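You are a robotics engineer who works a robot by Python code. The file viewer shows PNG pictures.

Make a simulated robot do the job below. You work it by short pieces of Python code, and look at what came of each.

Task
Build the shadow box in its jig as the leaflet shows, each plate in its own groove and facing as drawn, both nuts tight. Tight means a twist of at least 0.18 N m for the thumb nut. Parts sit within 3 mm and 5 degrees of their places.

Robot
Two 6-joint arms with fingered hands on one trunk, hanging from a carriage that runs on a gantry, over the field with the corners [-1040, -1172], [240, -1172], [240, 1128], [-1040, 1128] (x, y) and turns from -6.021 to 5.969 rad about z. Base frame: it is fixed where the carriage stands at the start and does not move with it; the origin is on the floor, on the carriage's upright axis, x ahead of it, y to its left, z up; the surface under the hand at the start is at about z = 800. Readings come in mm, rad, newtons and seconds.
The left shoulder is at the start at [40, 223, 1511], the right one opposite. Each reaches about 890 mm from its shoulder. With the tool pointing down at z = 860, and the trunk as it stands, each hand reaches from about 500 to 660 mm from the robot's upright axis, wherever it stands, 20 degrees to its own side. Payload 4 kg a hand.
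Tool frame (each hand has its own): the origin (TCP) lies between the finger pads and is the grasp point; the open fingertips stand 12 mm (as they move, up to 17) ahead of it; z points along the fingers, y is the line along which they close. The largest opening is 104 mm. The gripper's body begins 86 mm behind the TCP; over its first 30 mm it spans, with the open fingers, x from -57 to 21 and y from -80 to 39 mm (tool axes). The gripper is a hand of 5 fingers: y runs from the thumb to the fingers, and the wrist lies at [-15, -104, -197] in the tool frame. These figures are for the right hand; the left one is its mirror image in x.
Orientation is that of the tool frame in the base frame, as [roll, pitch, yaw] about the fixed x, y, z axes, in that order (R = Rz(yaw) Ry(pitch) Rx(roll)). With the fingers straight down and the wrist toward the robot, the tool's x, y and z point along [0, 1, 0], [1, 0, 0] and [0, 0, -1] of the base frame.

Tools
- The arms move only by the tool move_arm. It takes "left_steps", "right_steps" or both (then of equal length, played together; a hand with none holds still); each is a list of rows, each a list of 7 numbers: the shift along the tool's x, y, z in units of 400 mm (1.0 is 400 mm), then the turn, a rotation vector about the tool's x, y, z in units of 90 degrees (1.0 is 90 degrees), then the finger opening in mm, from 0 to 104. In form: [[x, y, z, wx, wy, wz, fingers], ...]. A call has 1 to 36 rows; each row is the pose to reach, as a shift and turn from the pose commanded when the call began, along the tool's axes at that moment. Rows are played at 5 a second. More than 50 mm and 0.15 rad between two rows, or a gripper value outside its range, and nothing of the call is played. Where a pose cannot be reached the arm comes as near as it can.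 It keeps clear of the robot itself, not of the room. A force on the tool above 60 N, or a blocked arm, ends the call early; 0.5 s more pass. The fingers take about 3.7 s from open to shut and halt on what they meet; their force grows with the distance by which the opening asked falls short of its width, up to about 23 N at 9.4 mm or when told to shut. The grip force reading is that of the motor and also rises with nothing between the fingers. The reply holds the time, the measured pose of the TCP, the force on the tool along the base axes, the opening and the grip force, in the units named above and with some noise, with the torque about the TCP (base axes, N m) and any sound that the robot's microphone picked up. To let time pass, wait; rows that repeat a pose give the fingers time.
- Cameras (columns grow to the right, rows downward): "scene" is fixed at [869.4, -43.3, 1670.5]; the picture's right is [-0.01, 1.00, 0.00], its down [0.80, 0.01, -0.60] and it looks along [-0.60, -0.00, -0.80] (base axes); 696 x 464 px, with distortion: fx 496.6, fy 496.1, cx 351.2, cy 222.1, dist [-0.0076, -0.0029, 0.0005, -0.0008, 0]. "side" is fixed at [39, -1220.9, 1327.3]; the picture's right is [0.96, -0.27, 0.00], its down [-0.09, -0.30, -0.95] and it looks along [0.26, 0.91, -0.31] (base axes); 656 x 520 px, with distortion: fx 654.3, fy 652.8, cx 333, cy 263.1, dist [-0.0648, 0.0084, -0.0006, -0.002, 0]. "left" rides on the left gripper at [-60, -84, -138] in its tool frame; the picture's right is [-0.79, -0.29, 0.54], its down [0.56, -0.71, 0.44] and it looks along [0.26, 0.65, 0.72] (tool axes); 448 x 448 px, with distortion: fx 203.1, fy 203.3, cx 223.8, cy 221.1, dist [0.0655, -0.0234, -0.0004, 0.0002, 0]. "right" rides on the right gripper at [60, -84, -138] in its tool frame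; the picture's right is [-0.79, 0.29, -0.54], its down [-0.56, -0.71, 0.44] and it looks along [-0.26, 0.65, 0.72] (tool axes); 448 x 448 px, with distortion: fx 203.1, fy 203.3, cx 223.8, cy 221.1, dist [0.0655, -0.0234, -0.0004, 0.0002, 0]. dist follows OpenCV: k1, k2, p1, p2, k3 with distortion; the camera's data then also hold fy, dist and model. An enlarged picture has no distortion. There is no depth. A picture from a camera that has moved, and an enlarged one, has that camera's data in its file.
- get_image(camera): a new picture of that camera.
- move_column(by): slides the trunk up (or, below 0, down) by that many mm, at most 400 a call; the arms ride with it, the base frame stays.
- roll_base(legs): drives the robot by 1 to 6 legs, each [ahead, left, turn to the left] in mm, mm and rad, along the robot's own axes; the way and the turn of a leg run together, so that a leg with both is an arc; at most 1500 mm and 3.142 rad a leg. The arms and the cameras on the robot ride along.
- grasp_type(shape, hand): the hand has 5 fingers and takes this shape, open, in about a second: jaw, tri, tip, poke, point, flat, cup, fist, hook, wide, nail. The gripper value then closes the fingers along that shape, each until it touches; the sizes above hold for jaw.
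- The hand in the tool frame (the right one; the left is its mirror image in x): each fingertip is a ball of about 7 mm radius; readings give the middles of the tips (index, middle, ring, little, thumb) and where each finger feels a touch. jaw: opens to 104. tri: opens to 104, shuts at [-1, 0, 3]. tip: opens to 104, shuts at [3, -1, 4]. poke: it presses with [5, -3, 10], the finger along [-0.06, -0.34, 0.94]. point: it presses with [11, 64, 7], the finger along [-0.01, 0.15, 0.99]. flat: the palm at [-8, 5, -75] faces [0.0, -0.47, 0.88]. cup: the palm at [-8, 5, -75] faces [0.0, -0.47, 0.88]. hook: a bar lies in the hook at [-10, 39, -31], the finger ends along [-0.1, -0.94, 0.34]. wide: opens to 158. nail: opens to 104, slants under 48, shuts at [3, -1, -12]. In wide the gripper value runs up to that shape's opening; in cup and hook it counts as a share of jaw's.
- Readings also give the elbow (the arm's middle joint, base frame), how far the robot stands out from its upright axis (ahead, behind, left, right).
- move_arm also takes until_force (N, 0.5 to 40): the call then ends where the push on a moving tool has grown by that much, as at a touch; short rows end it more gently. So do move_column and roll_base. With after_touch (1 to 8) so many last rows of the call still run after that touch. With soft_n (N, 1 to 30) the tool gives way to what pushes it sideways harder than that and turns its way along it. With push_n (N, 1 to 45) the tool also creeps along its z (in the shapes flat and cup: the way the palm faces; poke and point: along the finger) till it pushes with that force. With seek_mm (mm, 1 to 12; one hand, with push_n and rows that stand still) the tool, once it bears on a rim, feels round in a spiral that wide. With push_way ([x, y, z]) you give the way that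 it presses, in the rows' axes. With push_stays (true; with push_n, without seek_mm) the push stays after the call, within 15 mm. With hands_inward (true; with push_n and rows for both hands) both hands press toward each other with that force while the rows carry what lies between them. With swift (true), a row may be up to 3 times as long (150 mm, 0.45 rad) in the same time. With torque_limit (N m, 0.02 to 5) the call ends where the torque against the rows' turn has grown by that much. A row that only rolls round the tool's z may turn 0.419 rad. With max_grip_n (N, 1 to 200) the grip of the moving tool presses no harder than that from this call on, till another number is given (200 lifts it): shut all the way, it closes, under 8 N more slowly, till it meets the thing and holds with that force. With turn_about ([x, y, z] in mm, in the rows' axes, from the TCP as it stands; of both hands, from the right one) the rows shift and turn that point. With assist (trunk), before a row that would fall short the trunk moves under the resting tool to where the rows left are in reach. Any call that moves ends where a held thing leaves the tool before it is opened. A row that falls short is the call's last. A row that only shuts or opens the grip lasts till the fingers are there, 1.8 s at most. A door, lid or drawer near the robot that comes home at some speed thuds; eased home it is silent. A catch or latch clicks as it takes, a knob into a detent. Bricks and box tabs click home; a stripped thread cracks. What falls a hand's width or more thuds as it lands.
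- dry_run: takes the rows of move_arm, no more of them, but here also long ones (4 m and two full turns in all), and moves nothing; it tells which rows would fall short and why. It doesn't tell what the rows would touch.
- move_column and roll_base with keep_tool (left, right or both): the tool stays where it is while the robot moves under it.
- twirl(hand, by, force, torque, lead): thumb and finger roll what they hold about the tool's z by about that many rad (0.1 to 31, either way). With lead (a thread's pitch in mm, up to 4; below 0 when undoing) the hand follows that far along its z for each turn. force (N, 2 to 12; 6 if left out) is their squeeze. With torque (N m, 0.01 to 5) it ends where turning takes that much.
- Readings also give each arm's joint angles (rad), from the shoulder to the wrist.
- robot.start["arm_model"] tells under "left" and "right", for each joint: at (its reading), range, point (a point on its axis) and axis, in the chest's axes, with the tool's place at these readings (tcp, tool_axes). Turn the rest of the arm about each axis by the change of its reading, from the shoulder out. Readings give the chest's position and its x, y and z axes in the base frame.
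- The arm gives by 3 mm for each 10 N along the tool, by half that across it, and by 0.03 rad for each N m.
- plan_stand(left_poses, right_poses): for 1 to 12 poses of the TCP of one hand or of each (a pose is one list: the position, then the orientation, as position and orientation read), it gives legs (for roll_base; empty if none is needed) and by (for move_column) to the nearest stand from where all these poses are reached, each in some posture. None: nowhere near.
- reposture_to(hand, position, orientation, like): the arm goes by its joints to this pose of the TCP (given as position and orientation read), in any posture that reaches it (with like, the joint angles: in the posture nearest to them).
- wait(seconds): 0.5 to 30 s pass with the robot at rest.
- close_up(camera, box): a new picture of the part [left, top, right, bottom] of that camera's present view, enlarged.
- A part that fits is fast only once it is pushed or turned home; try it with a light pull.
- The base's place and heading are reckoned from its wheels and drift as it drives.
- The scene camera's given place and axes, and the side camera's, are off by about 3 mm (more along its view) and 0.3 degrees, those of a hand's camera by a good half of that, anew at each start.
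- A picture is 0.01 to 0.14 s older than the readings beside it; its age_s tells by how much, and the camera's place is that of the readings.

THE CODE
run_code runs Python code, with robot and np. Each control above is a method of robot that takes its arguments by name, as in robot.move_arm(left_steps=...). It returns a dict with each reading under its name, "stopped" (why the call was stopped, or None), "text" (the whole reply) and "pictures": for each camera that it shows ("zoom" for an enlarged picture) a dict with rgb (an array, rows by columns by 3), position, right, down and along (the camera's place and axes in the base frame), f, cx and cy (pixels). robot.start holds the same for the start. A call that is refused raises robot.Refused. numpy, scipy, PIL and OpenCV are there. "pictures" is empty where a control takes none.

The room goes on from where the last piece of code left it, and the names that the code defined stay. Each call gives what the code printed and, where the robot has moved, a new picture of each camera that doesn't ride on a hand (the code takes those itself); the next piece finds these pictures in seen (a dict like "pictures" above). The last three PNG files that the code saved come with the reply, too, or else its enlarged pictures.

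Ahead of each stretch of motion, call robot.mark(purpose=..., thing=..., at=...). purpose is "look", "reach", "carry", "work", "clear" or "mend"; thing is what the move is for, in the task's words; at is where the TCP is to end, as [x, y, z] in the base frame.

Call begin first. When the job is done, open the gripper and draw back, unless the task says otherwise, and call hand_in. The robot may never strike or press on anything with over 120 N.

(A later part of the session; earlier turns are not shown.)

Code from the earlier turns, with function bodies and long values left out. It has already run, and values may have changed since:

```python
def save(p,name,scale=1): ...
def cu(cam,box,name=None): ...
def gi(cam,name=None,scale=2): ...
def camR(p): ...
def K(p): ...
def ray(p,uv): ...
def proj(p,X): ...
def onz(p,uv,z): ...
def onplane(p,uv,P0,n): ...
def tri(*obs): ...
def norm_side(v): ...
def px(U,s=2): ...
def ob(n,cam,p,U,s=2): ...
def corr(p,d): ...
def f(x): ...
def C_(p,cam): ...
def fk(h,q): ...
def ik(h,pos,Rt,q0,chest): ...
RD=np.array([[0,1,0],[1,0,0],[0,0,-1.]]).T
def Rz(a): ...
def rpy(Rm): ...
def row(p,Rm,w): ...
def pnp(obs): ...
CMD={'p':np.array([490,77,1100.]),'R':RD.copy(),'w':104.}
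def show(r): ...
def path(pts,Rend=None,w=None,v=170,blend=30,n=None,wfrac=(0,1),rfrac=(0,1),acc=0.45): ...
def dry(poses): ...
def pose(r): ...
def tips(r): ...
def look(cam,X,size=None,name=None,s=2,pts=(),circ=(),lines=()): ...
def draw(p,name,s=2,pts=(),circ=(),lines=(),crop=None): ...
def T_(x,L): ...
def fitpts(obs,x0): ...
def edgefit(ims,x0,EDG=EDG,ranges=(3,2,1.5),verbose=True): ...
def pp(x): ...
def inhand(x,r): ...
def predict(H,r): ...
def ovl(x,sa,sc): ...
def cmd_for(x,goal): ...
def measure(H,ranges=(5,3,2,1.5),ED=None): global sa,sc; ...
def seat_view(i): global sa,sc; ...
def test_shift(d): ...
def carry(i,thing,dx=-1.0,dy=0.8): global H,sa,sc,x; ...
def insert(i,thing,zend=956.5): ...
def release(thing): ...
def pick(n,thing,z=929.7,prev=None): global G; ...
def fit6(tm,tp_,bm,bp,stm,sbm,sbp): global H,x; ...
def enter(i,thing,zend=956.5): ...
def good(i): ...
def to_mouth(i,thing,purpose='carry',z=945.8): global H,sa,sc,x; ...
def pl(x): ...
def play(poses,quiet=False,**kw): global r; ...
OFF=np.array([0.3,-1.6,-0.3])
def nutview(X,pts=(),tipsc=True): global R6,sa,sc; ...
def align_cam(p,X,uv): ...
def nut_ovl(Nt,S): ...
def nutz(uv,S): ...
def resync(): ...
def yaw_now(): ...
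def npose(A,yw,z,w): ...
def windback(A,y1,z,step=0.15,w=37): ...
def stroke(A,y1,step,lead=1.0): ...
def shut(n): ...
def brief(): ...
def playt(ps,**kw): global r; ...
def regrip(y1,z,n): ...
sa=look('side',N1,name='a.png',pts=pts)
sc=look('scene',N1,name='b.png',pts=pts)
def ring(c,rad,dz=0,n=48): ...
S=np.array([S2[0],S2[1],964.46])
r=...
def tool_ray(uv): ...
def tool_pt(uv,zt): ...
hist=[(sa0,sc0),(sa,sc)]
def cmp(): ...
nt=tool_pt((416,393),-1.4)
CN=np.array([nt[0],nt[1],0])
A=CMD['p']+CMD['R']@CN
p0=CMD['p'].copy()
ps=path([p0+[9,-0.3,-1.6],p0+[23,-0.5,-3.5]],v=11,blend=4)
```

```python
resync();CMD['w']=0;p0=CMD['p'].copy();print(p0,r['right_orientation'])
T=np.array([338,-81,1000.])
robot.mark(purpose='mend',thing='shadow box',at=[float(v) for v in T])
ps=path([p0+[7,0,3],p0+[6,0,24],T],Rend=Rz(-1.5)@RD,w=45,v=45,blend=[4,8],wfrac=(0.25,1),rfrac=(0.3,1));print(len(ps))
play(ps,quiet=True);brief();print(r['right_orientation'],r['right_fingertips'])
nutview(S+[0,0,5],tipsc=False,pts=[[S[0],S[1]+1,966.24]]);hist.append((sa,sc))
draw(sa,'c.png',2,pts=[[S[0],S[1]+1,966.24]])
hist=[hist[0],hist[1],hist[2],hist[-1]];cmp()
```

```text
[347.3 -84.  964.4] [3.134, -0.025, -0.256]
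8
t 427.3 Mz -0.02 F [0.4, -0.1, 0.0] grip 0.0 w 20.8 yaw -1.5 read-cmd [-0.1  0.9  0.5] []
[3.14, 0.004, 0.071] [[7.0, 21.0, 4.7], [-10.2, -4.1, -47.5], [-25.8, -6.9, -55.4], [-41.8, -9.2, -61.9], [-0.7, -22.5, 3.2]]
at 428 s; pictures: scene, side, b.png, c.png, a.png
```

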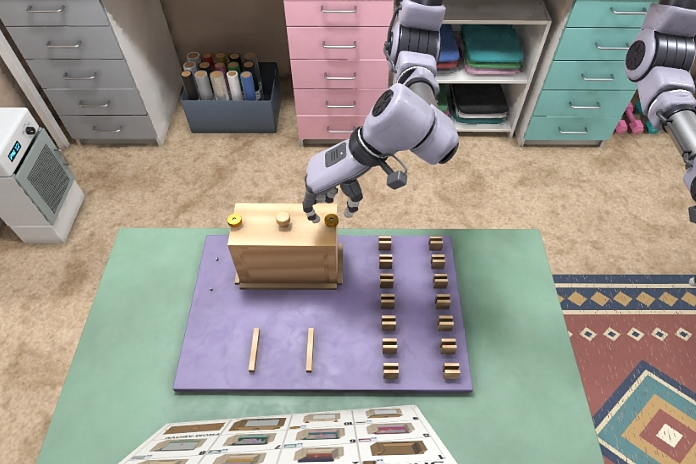

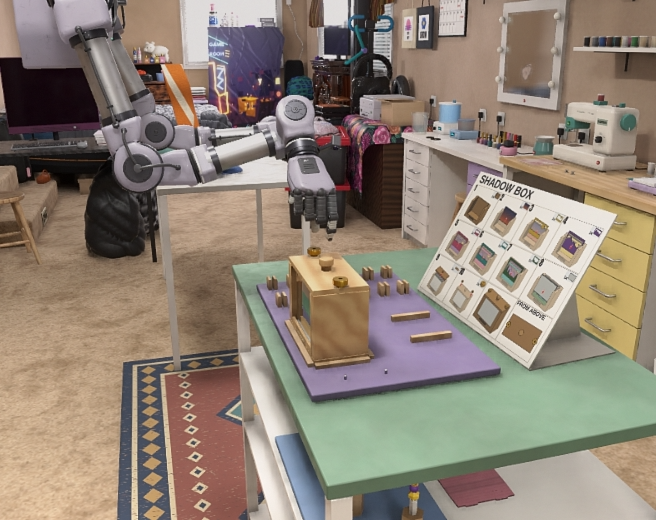

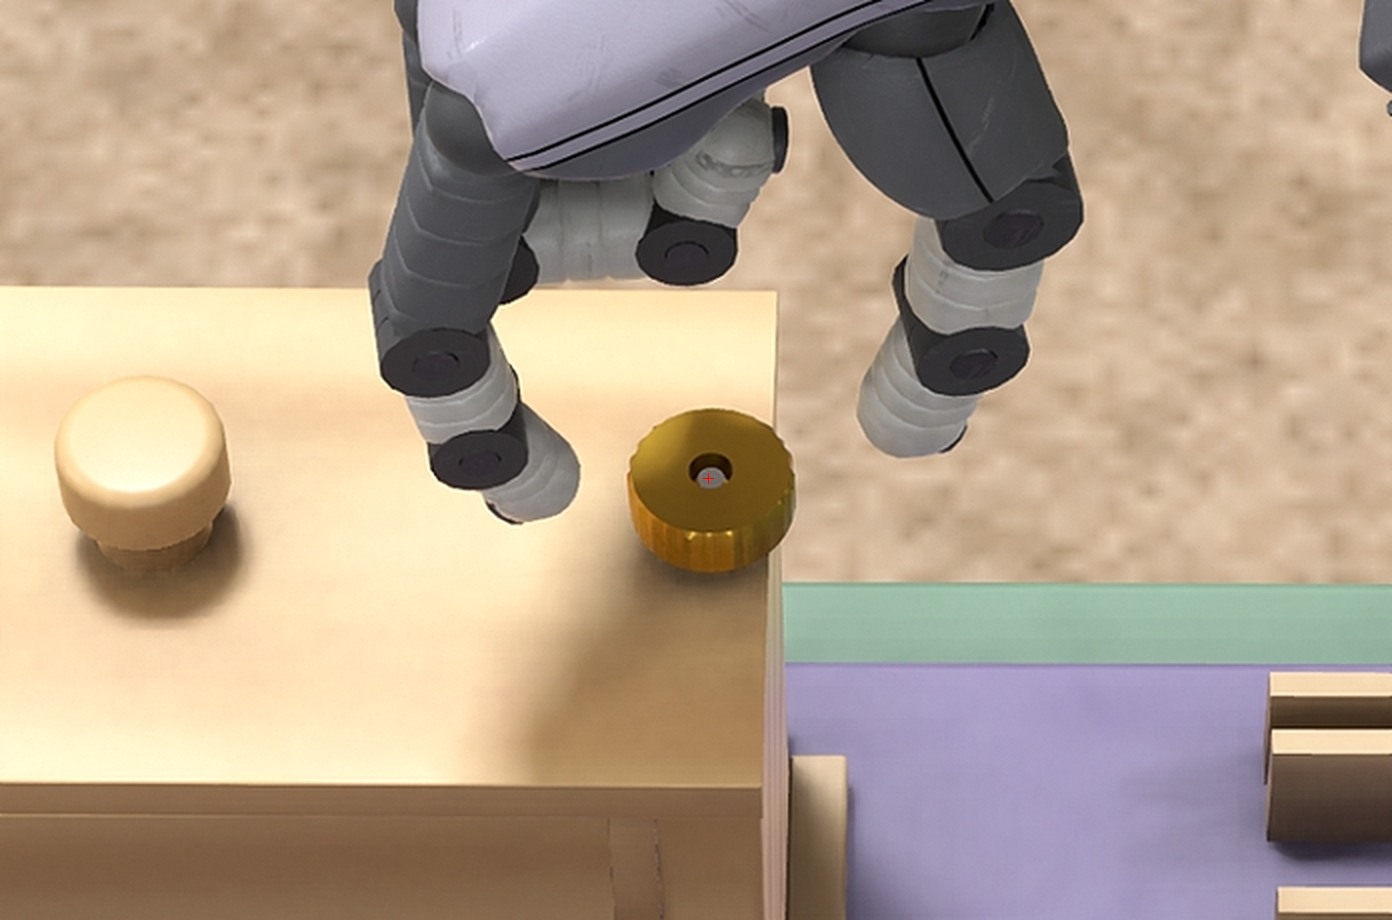

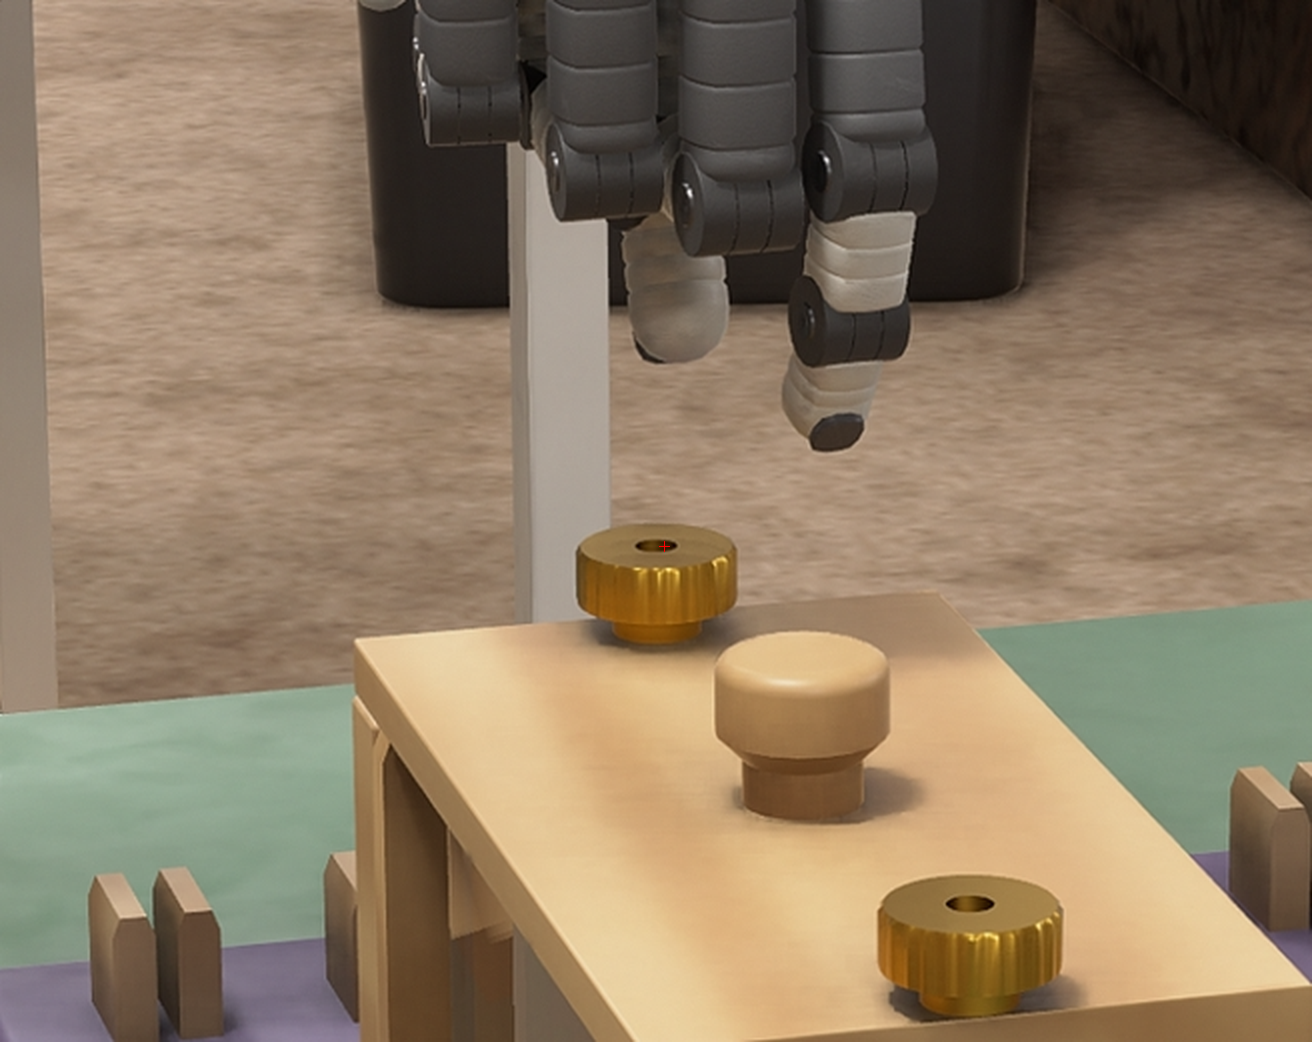

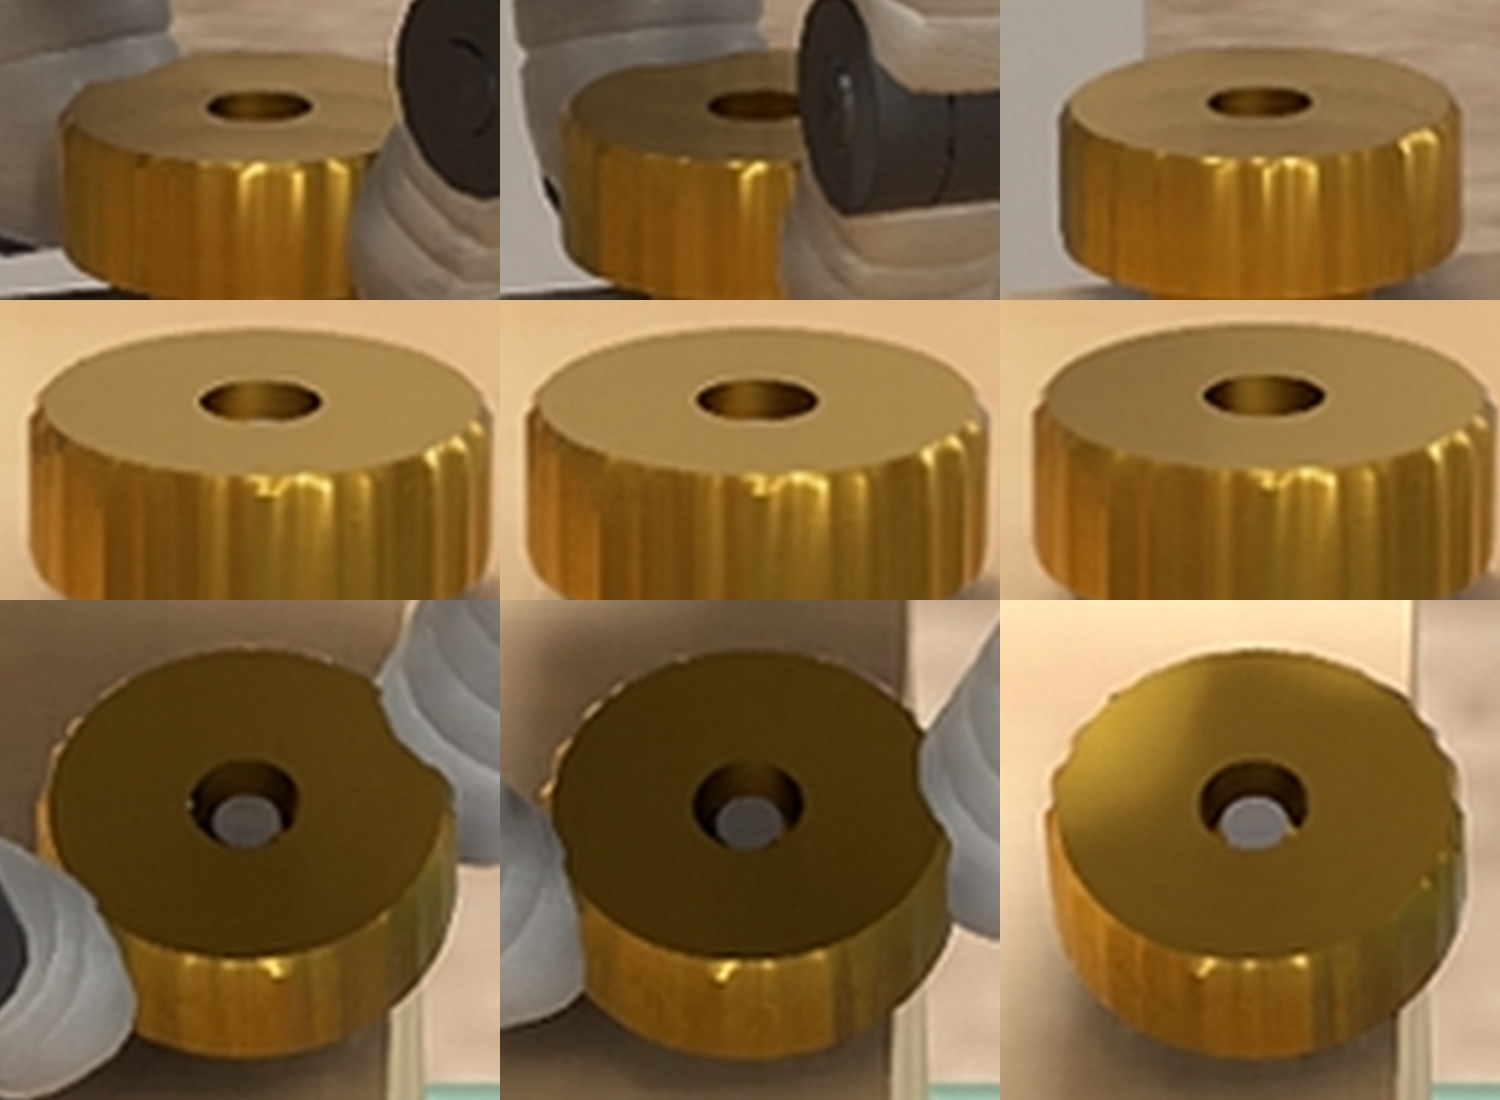

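```python
X,res=tri((sa,px((656.5,546))),(sc,px((711,471))));print(X,res)
CN=np.array([-1.4,0.2,0]);A=np.array([X[0],X[1],966.24])
CMD['p']=CMD['p']+[0.2,1.2,0.3]
Tp,TR,_=npose(A,0.15,965.4,42)
robot.mark(purpose='mend',thing='thumb nut on the far stud',at=[float(v) for v in Tp])
r=robot.grasp_type(shape='tri',hand='right');print(r['right_fingertips'],r['right_width'],r['stopped'],pose(r)[0]+OFF-CMD['p']);CMD['w']=104
ps=path([Tp+[0,0,27],Tp+[0,0,17]],Rend=TR,w=42,n=17,blend=4,wfrac=(0,0.7));print(len(ps));dry(ps)
print([(round(p[0][2]),round(p[2])) for p in ps])
play(ps,quiet=True);brief();print(r['right_orientation'],r['right_fingertips'])
nutview(S+[0,0,5],tipsc=False,pts=[A])
```

```text
[325.12 -80.31 966.32] [0.09 0.09]
[[10.9, 56.2, 2.3], [-9.3, 54.1, 3.9], [-25.8, -6.9, -55.4], [-41.8, -9.2, -61.9], [-0.1, -59.6, 0.5]] 92.8 None [-0.3 -0.2  0.1]
17
every row is in reach
right fingertips at the last pose, as now bent (base frame): [[380.0, -57.0, 979.0], [382.0, -78.0, 978.0], [322.0, -103.0, 1037.0], [321.0, -120.0, 1044.0], [265.0, -85.0, 982.0]]
[(1000, 99), (1000, 94), (999, 88), (998, 83), (997, 78), (996, 73), (995, 68), (994, 62), (993, 57), (992, 52), (991, 47), (989, 42), (987, 42), (986, 42), (984, 42), (983, 42), (982, 42)]
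t 432.4 Mz -0.02 F [-0.1, 0.6, 0.5] grip 0.0 w 42.9 yaw 0.15 read-cmd [-1.81  0.76 -0.1 ] []
[-3.136, 0.003, 1.722] [[8.2, 28.3, 3.4], [-10.1, 28.3, 4.1], [-25.8, -6.9, -55.4], [-41.8, -9.2, -61.9], [-0.2, -28.9, 3.1]]
at 432 s; pictures: scene, side, a.png, b.png, c.png
```

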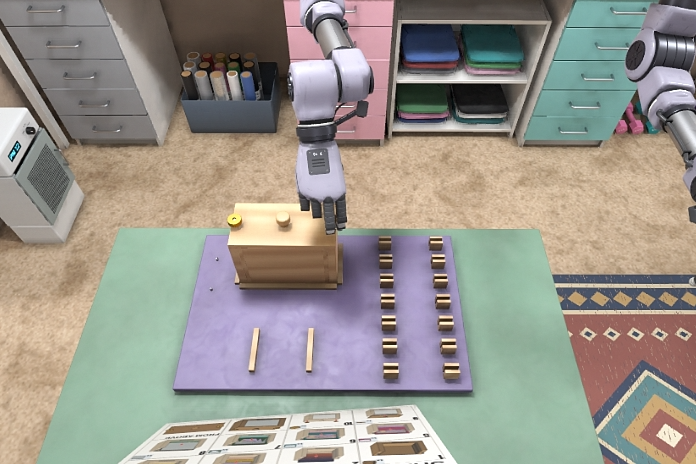

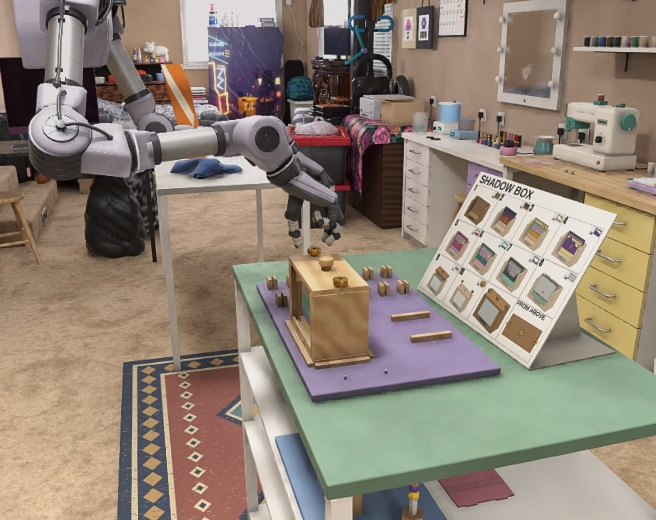

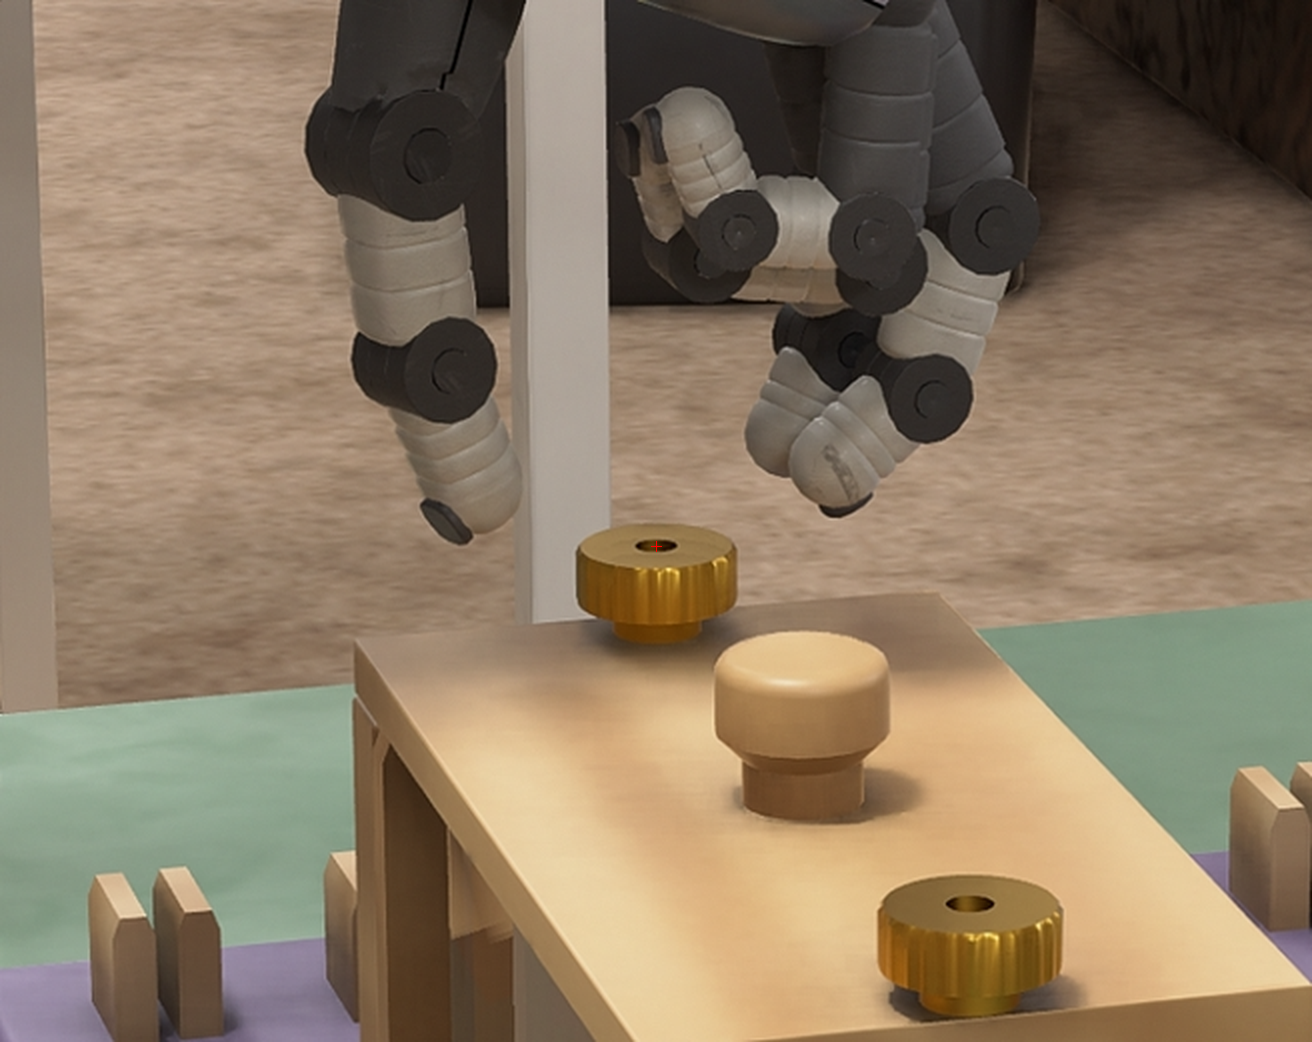

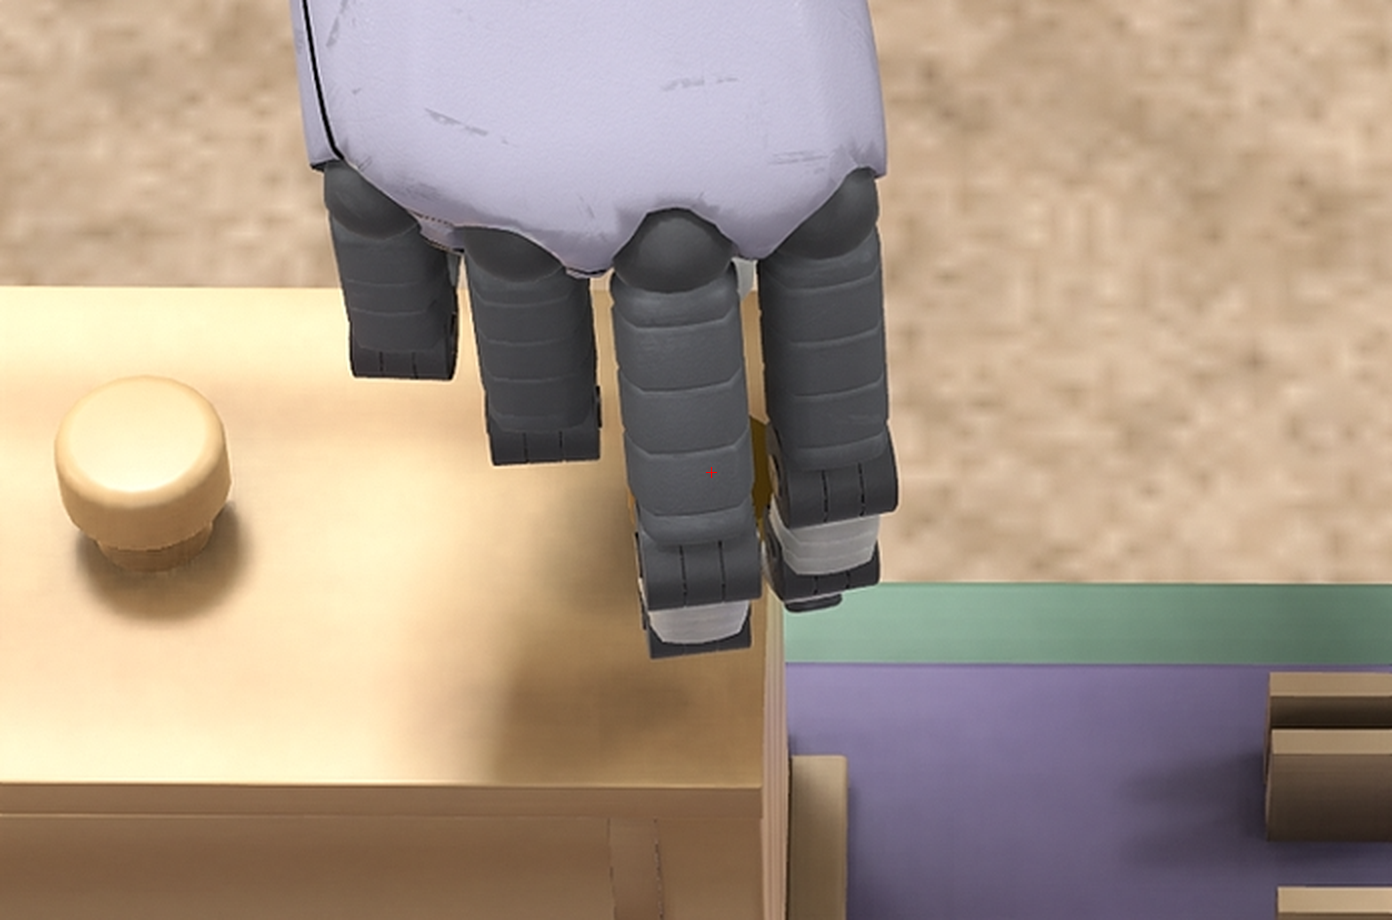

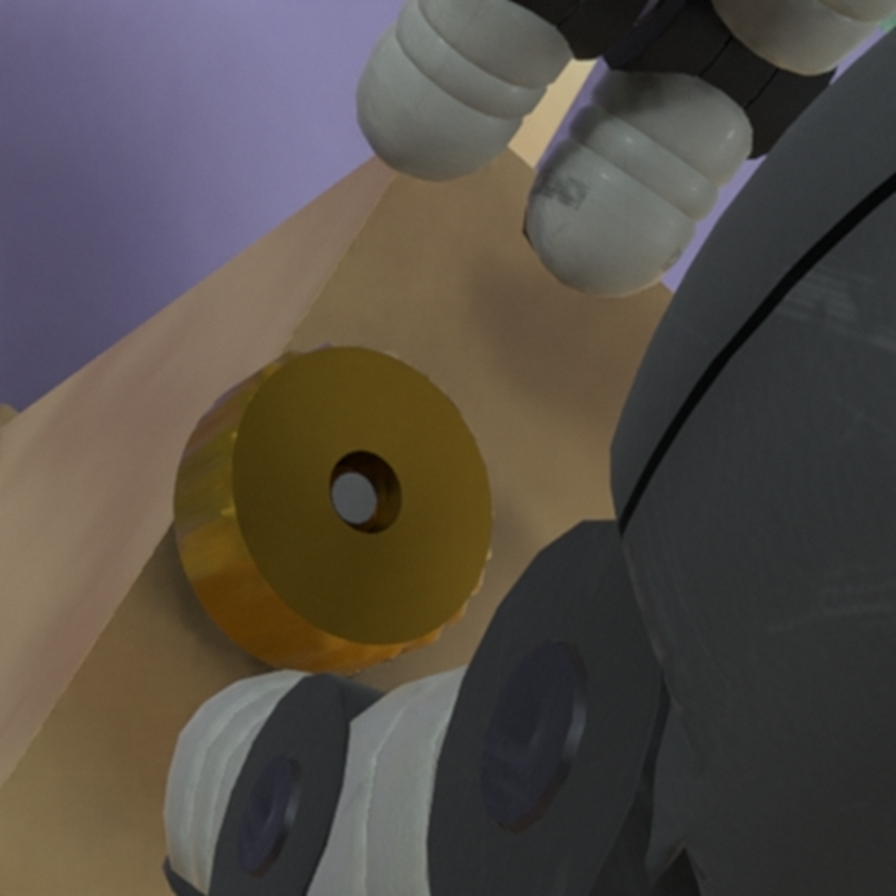

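```python
nt=tool_pt((366,492),CMD['p'][2]-966.24);print(nt)
CN=np.array([-1.1,0.2,0])
A=CMD['p']+CMD['R']@np.array([nt[0],nt[1],0]);print(A)
Tp,TR,_=npose(A,0.15,965.2,34)
robot.mark(purpose='mend',thing='thumb nut on the far stud',at=[float(v) for v in Tp])
play(path([Tp],w=35,v=35,acc=0.3),quiet=True,until_force=4);brief()
if not r['stopped']:
    shut(23)
print(r['right_moment'],r['right_fingertips'],r.get('right_touch'))
nutview(S+[0,0,5],tipsc=False,pts=[X])
```

```text
[-2.36  0.31 16.16]
[325.37 -81.24 982.4 ]
t 433.8 Mz 0.01 F [0.2, 0.2, 0.7] grip 0.1 w 35.0 yaw 0.15 read-cmd [-1.11  1.08 -0.2 ] []
t 435.4 Mz 0.052 F [-1.5, 0.2, 1.0] grip 23.3 w 16.3 yaw 0.15 read-cmd [-1.41  0.98 -0.3 ] []
[0.0, -0.02, 0.05] [[6.8, 13.7, 4.0], [-9.9, 15.2, 4.3], [-26.4, -7.3, -59.7], [-42.2, -11.0, -65.6], [-0.9, -17.0, 1.6]] [[4.1, 10.6, 4.4], [-8.2, 10.7, 3.5], None, None, [-0.3, -11.8, 1.7]]
at 435 s; pictures: scene, side, a.png, b.png, c.png
```

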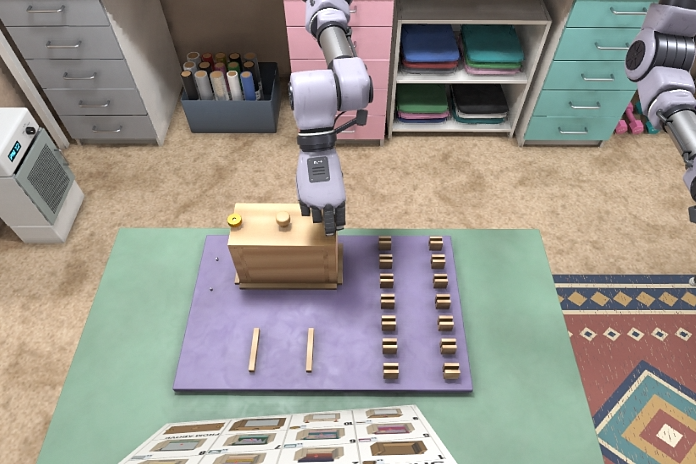

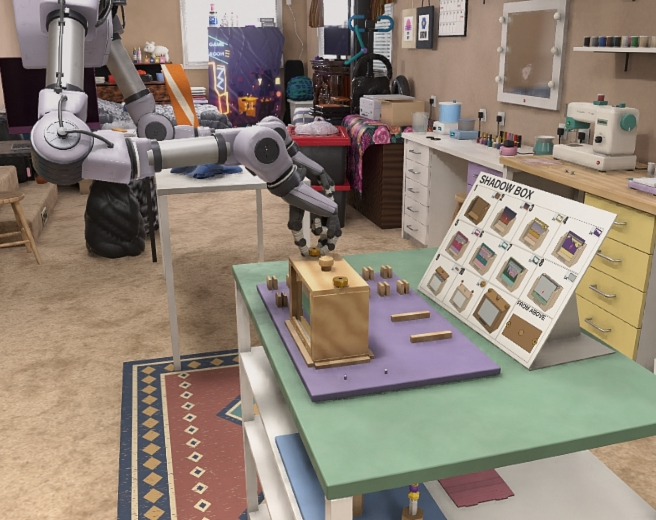

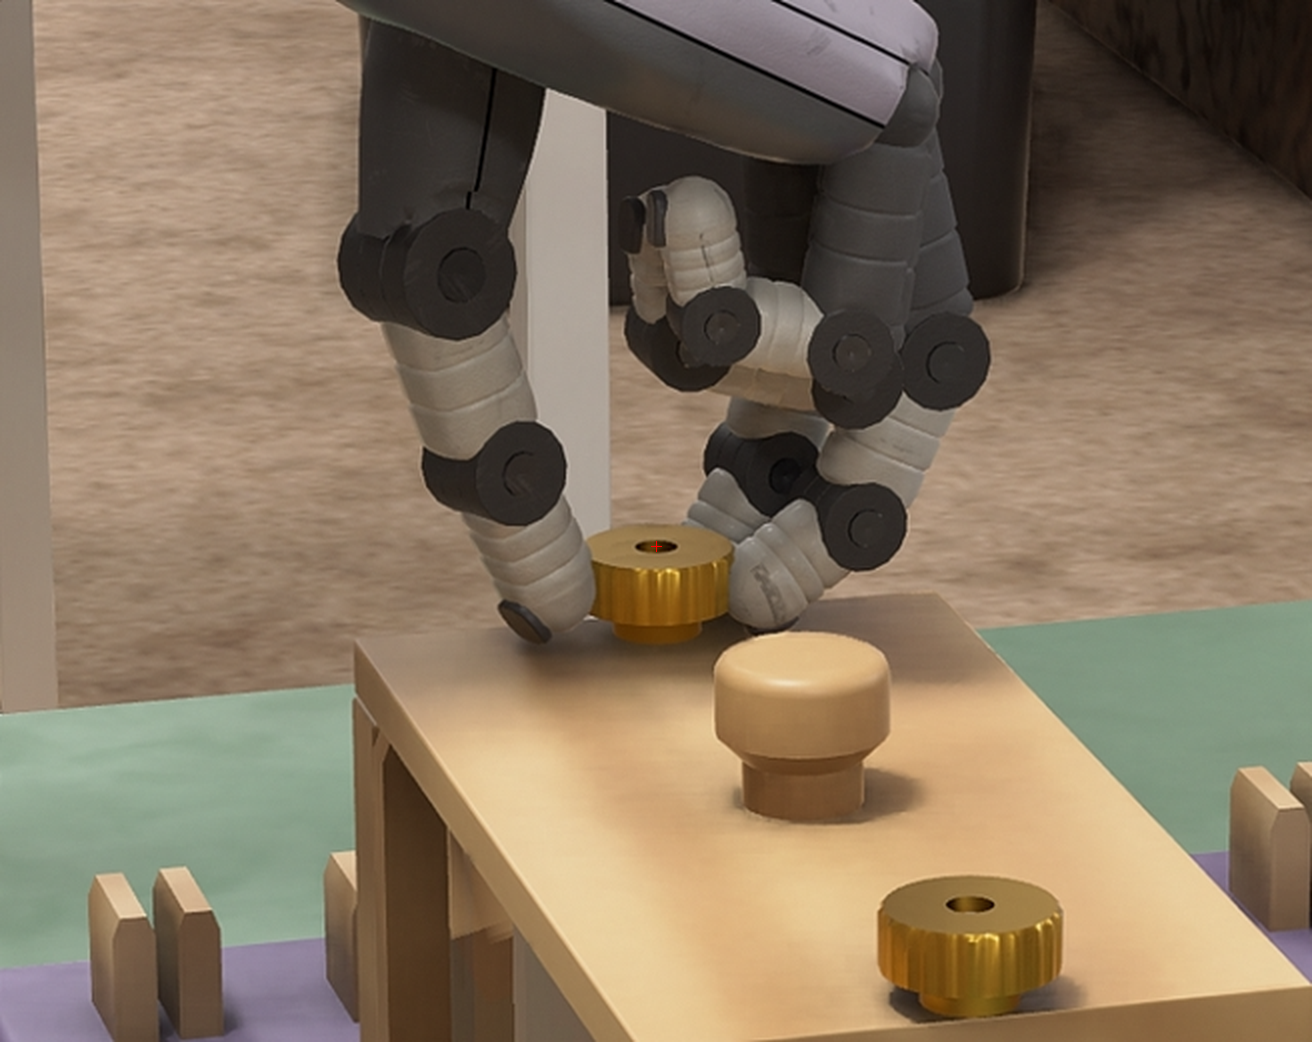

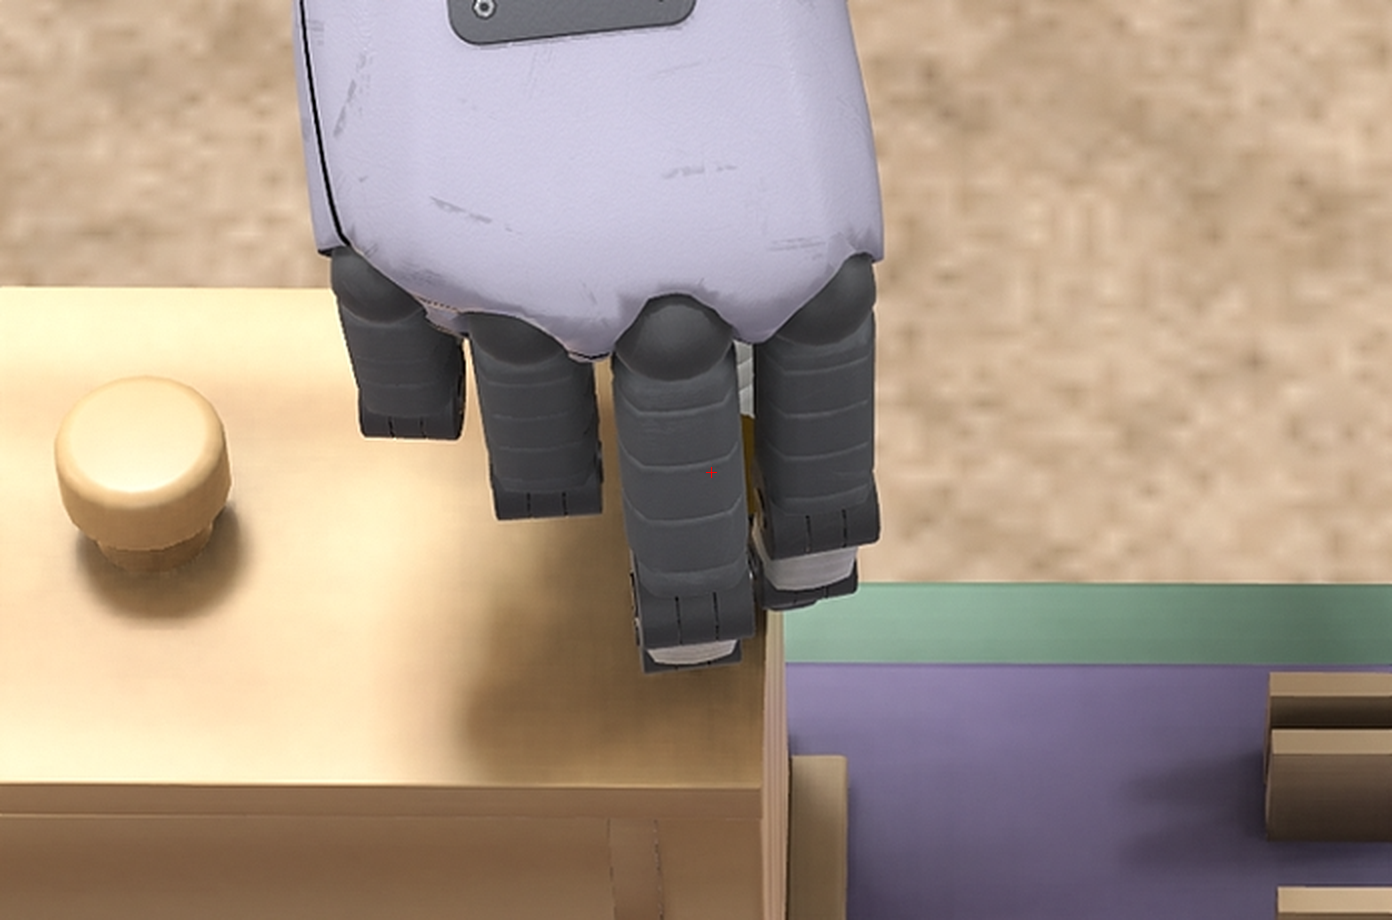

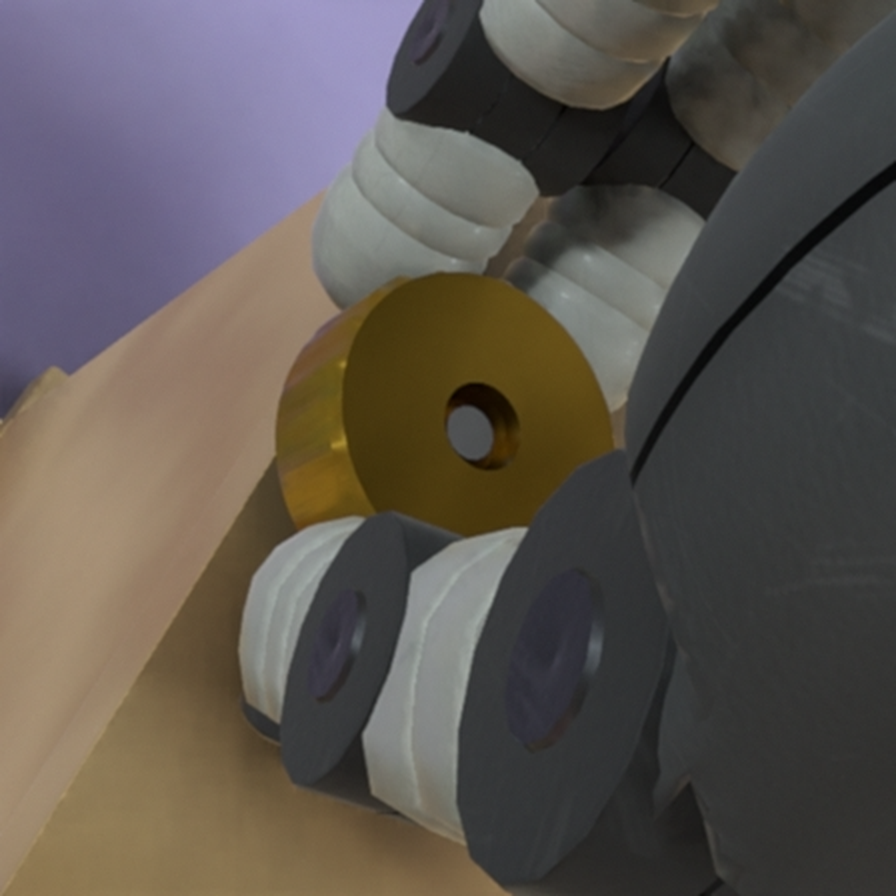

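```python
hist.append((sa,sc))
ps=stroke(A,-0.1,0.03,lead=0);print(len(ps))
robot.mark(purpose='work',thing='thumb nut on the far stud',at=[float(v) for v in ps[-1][0]])
playt(ps,torque_limit=0.27)
print(r['right_moment'],r['right_fingertips'],r.get('right_touch'))
nutview(S+[0,0,5],tipsc=False,pts=[X]);hist.append((sa,sc));draw(sa,'b.png',2);cmp()
```

```text
10
t 437.9 Mz 0.14 F [-0.4, 4.3, -0.3] grip 23.3 w 15.0 yaw -0.1 read-cmd [ 0.31  2.62 -1.2 ] []
[0.0, -0.01, 0.14] [[6.5, 11.8, 3.1], [-9.5, 15.5, 3.5], [-27.8, -4.9, -66.2], [-43.1, -7.1, -70.1], [-1.0, -16.1, 3.3]] [[3.1, 9.6, 2.8], [-9.0, 11.2, 5.3], None, None, [-2.1, -11.5, 1.5]]
at 438 s; pictures: scene, side, c.png, b.png, a.png
```

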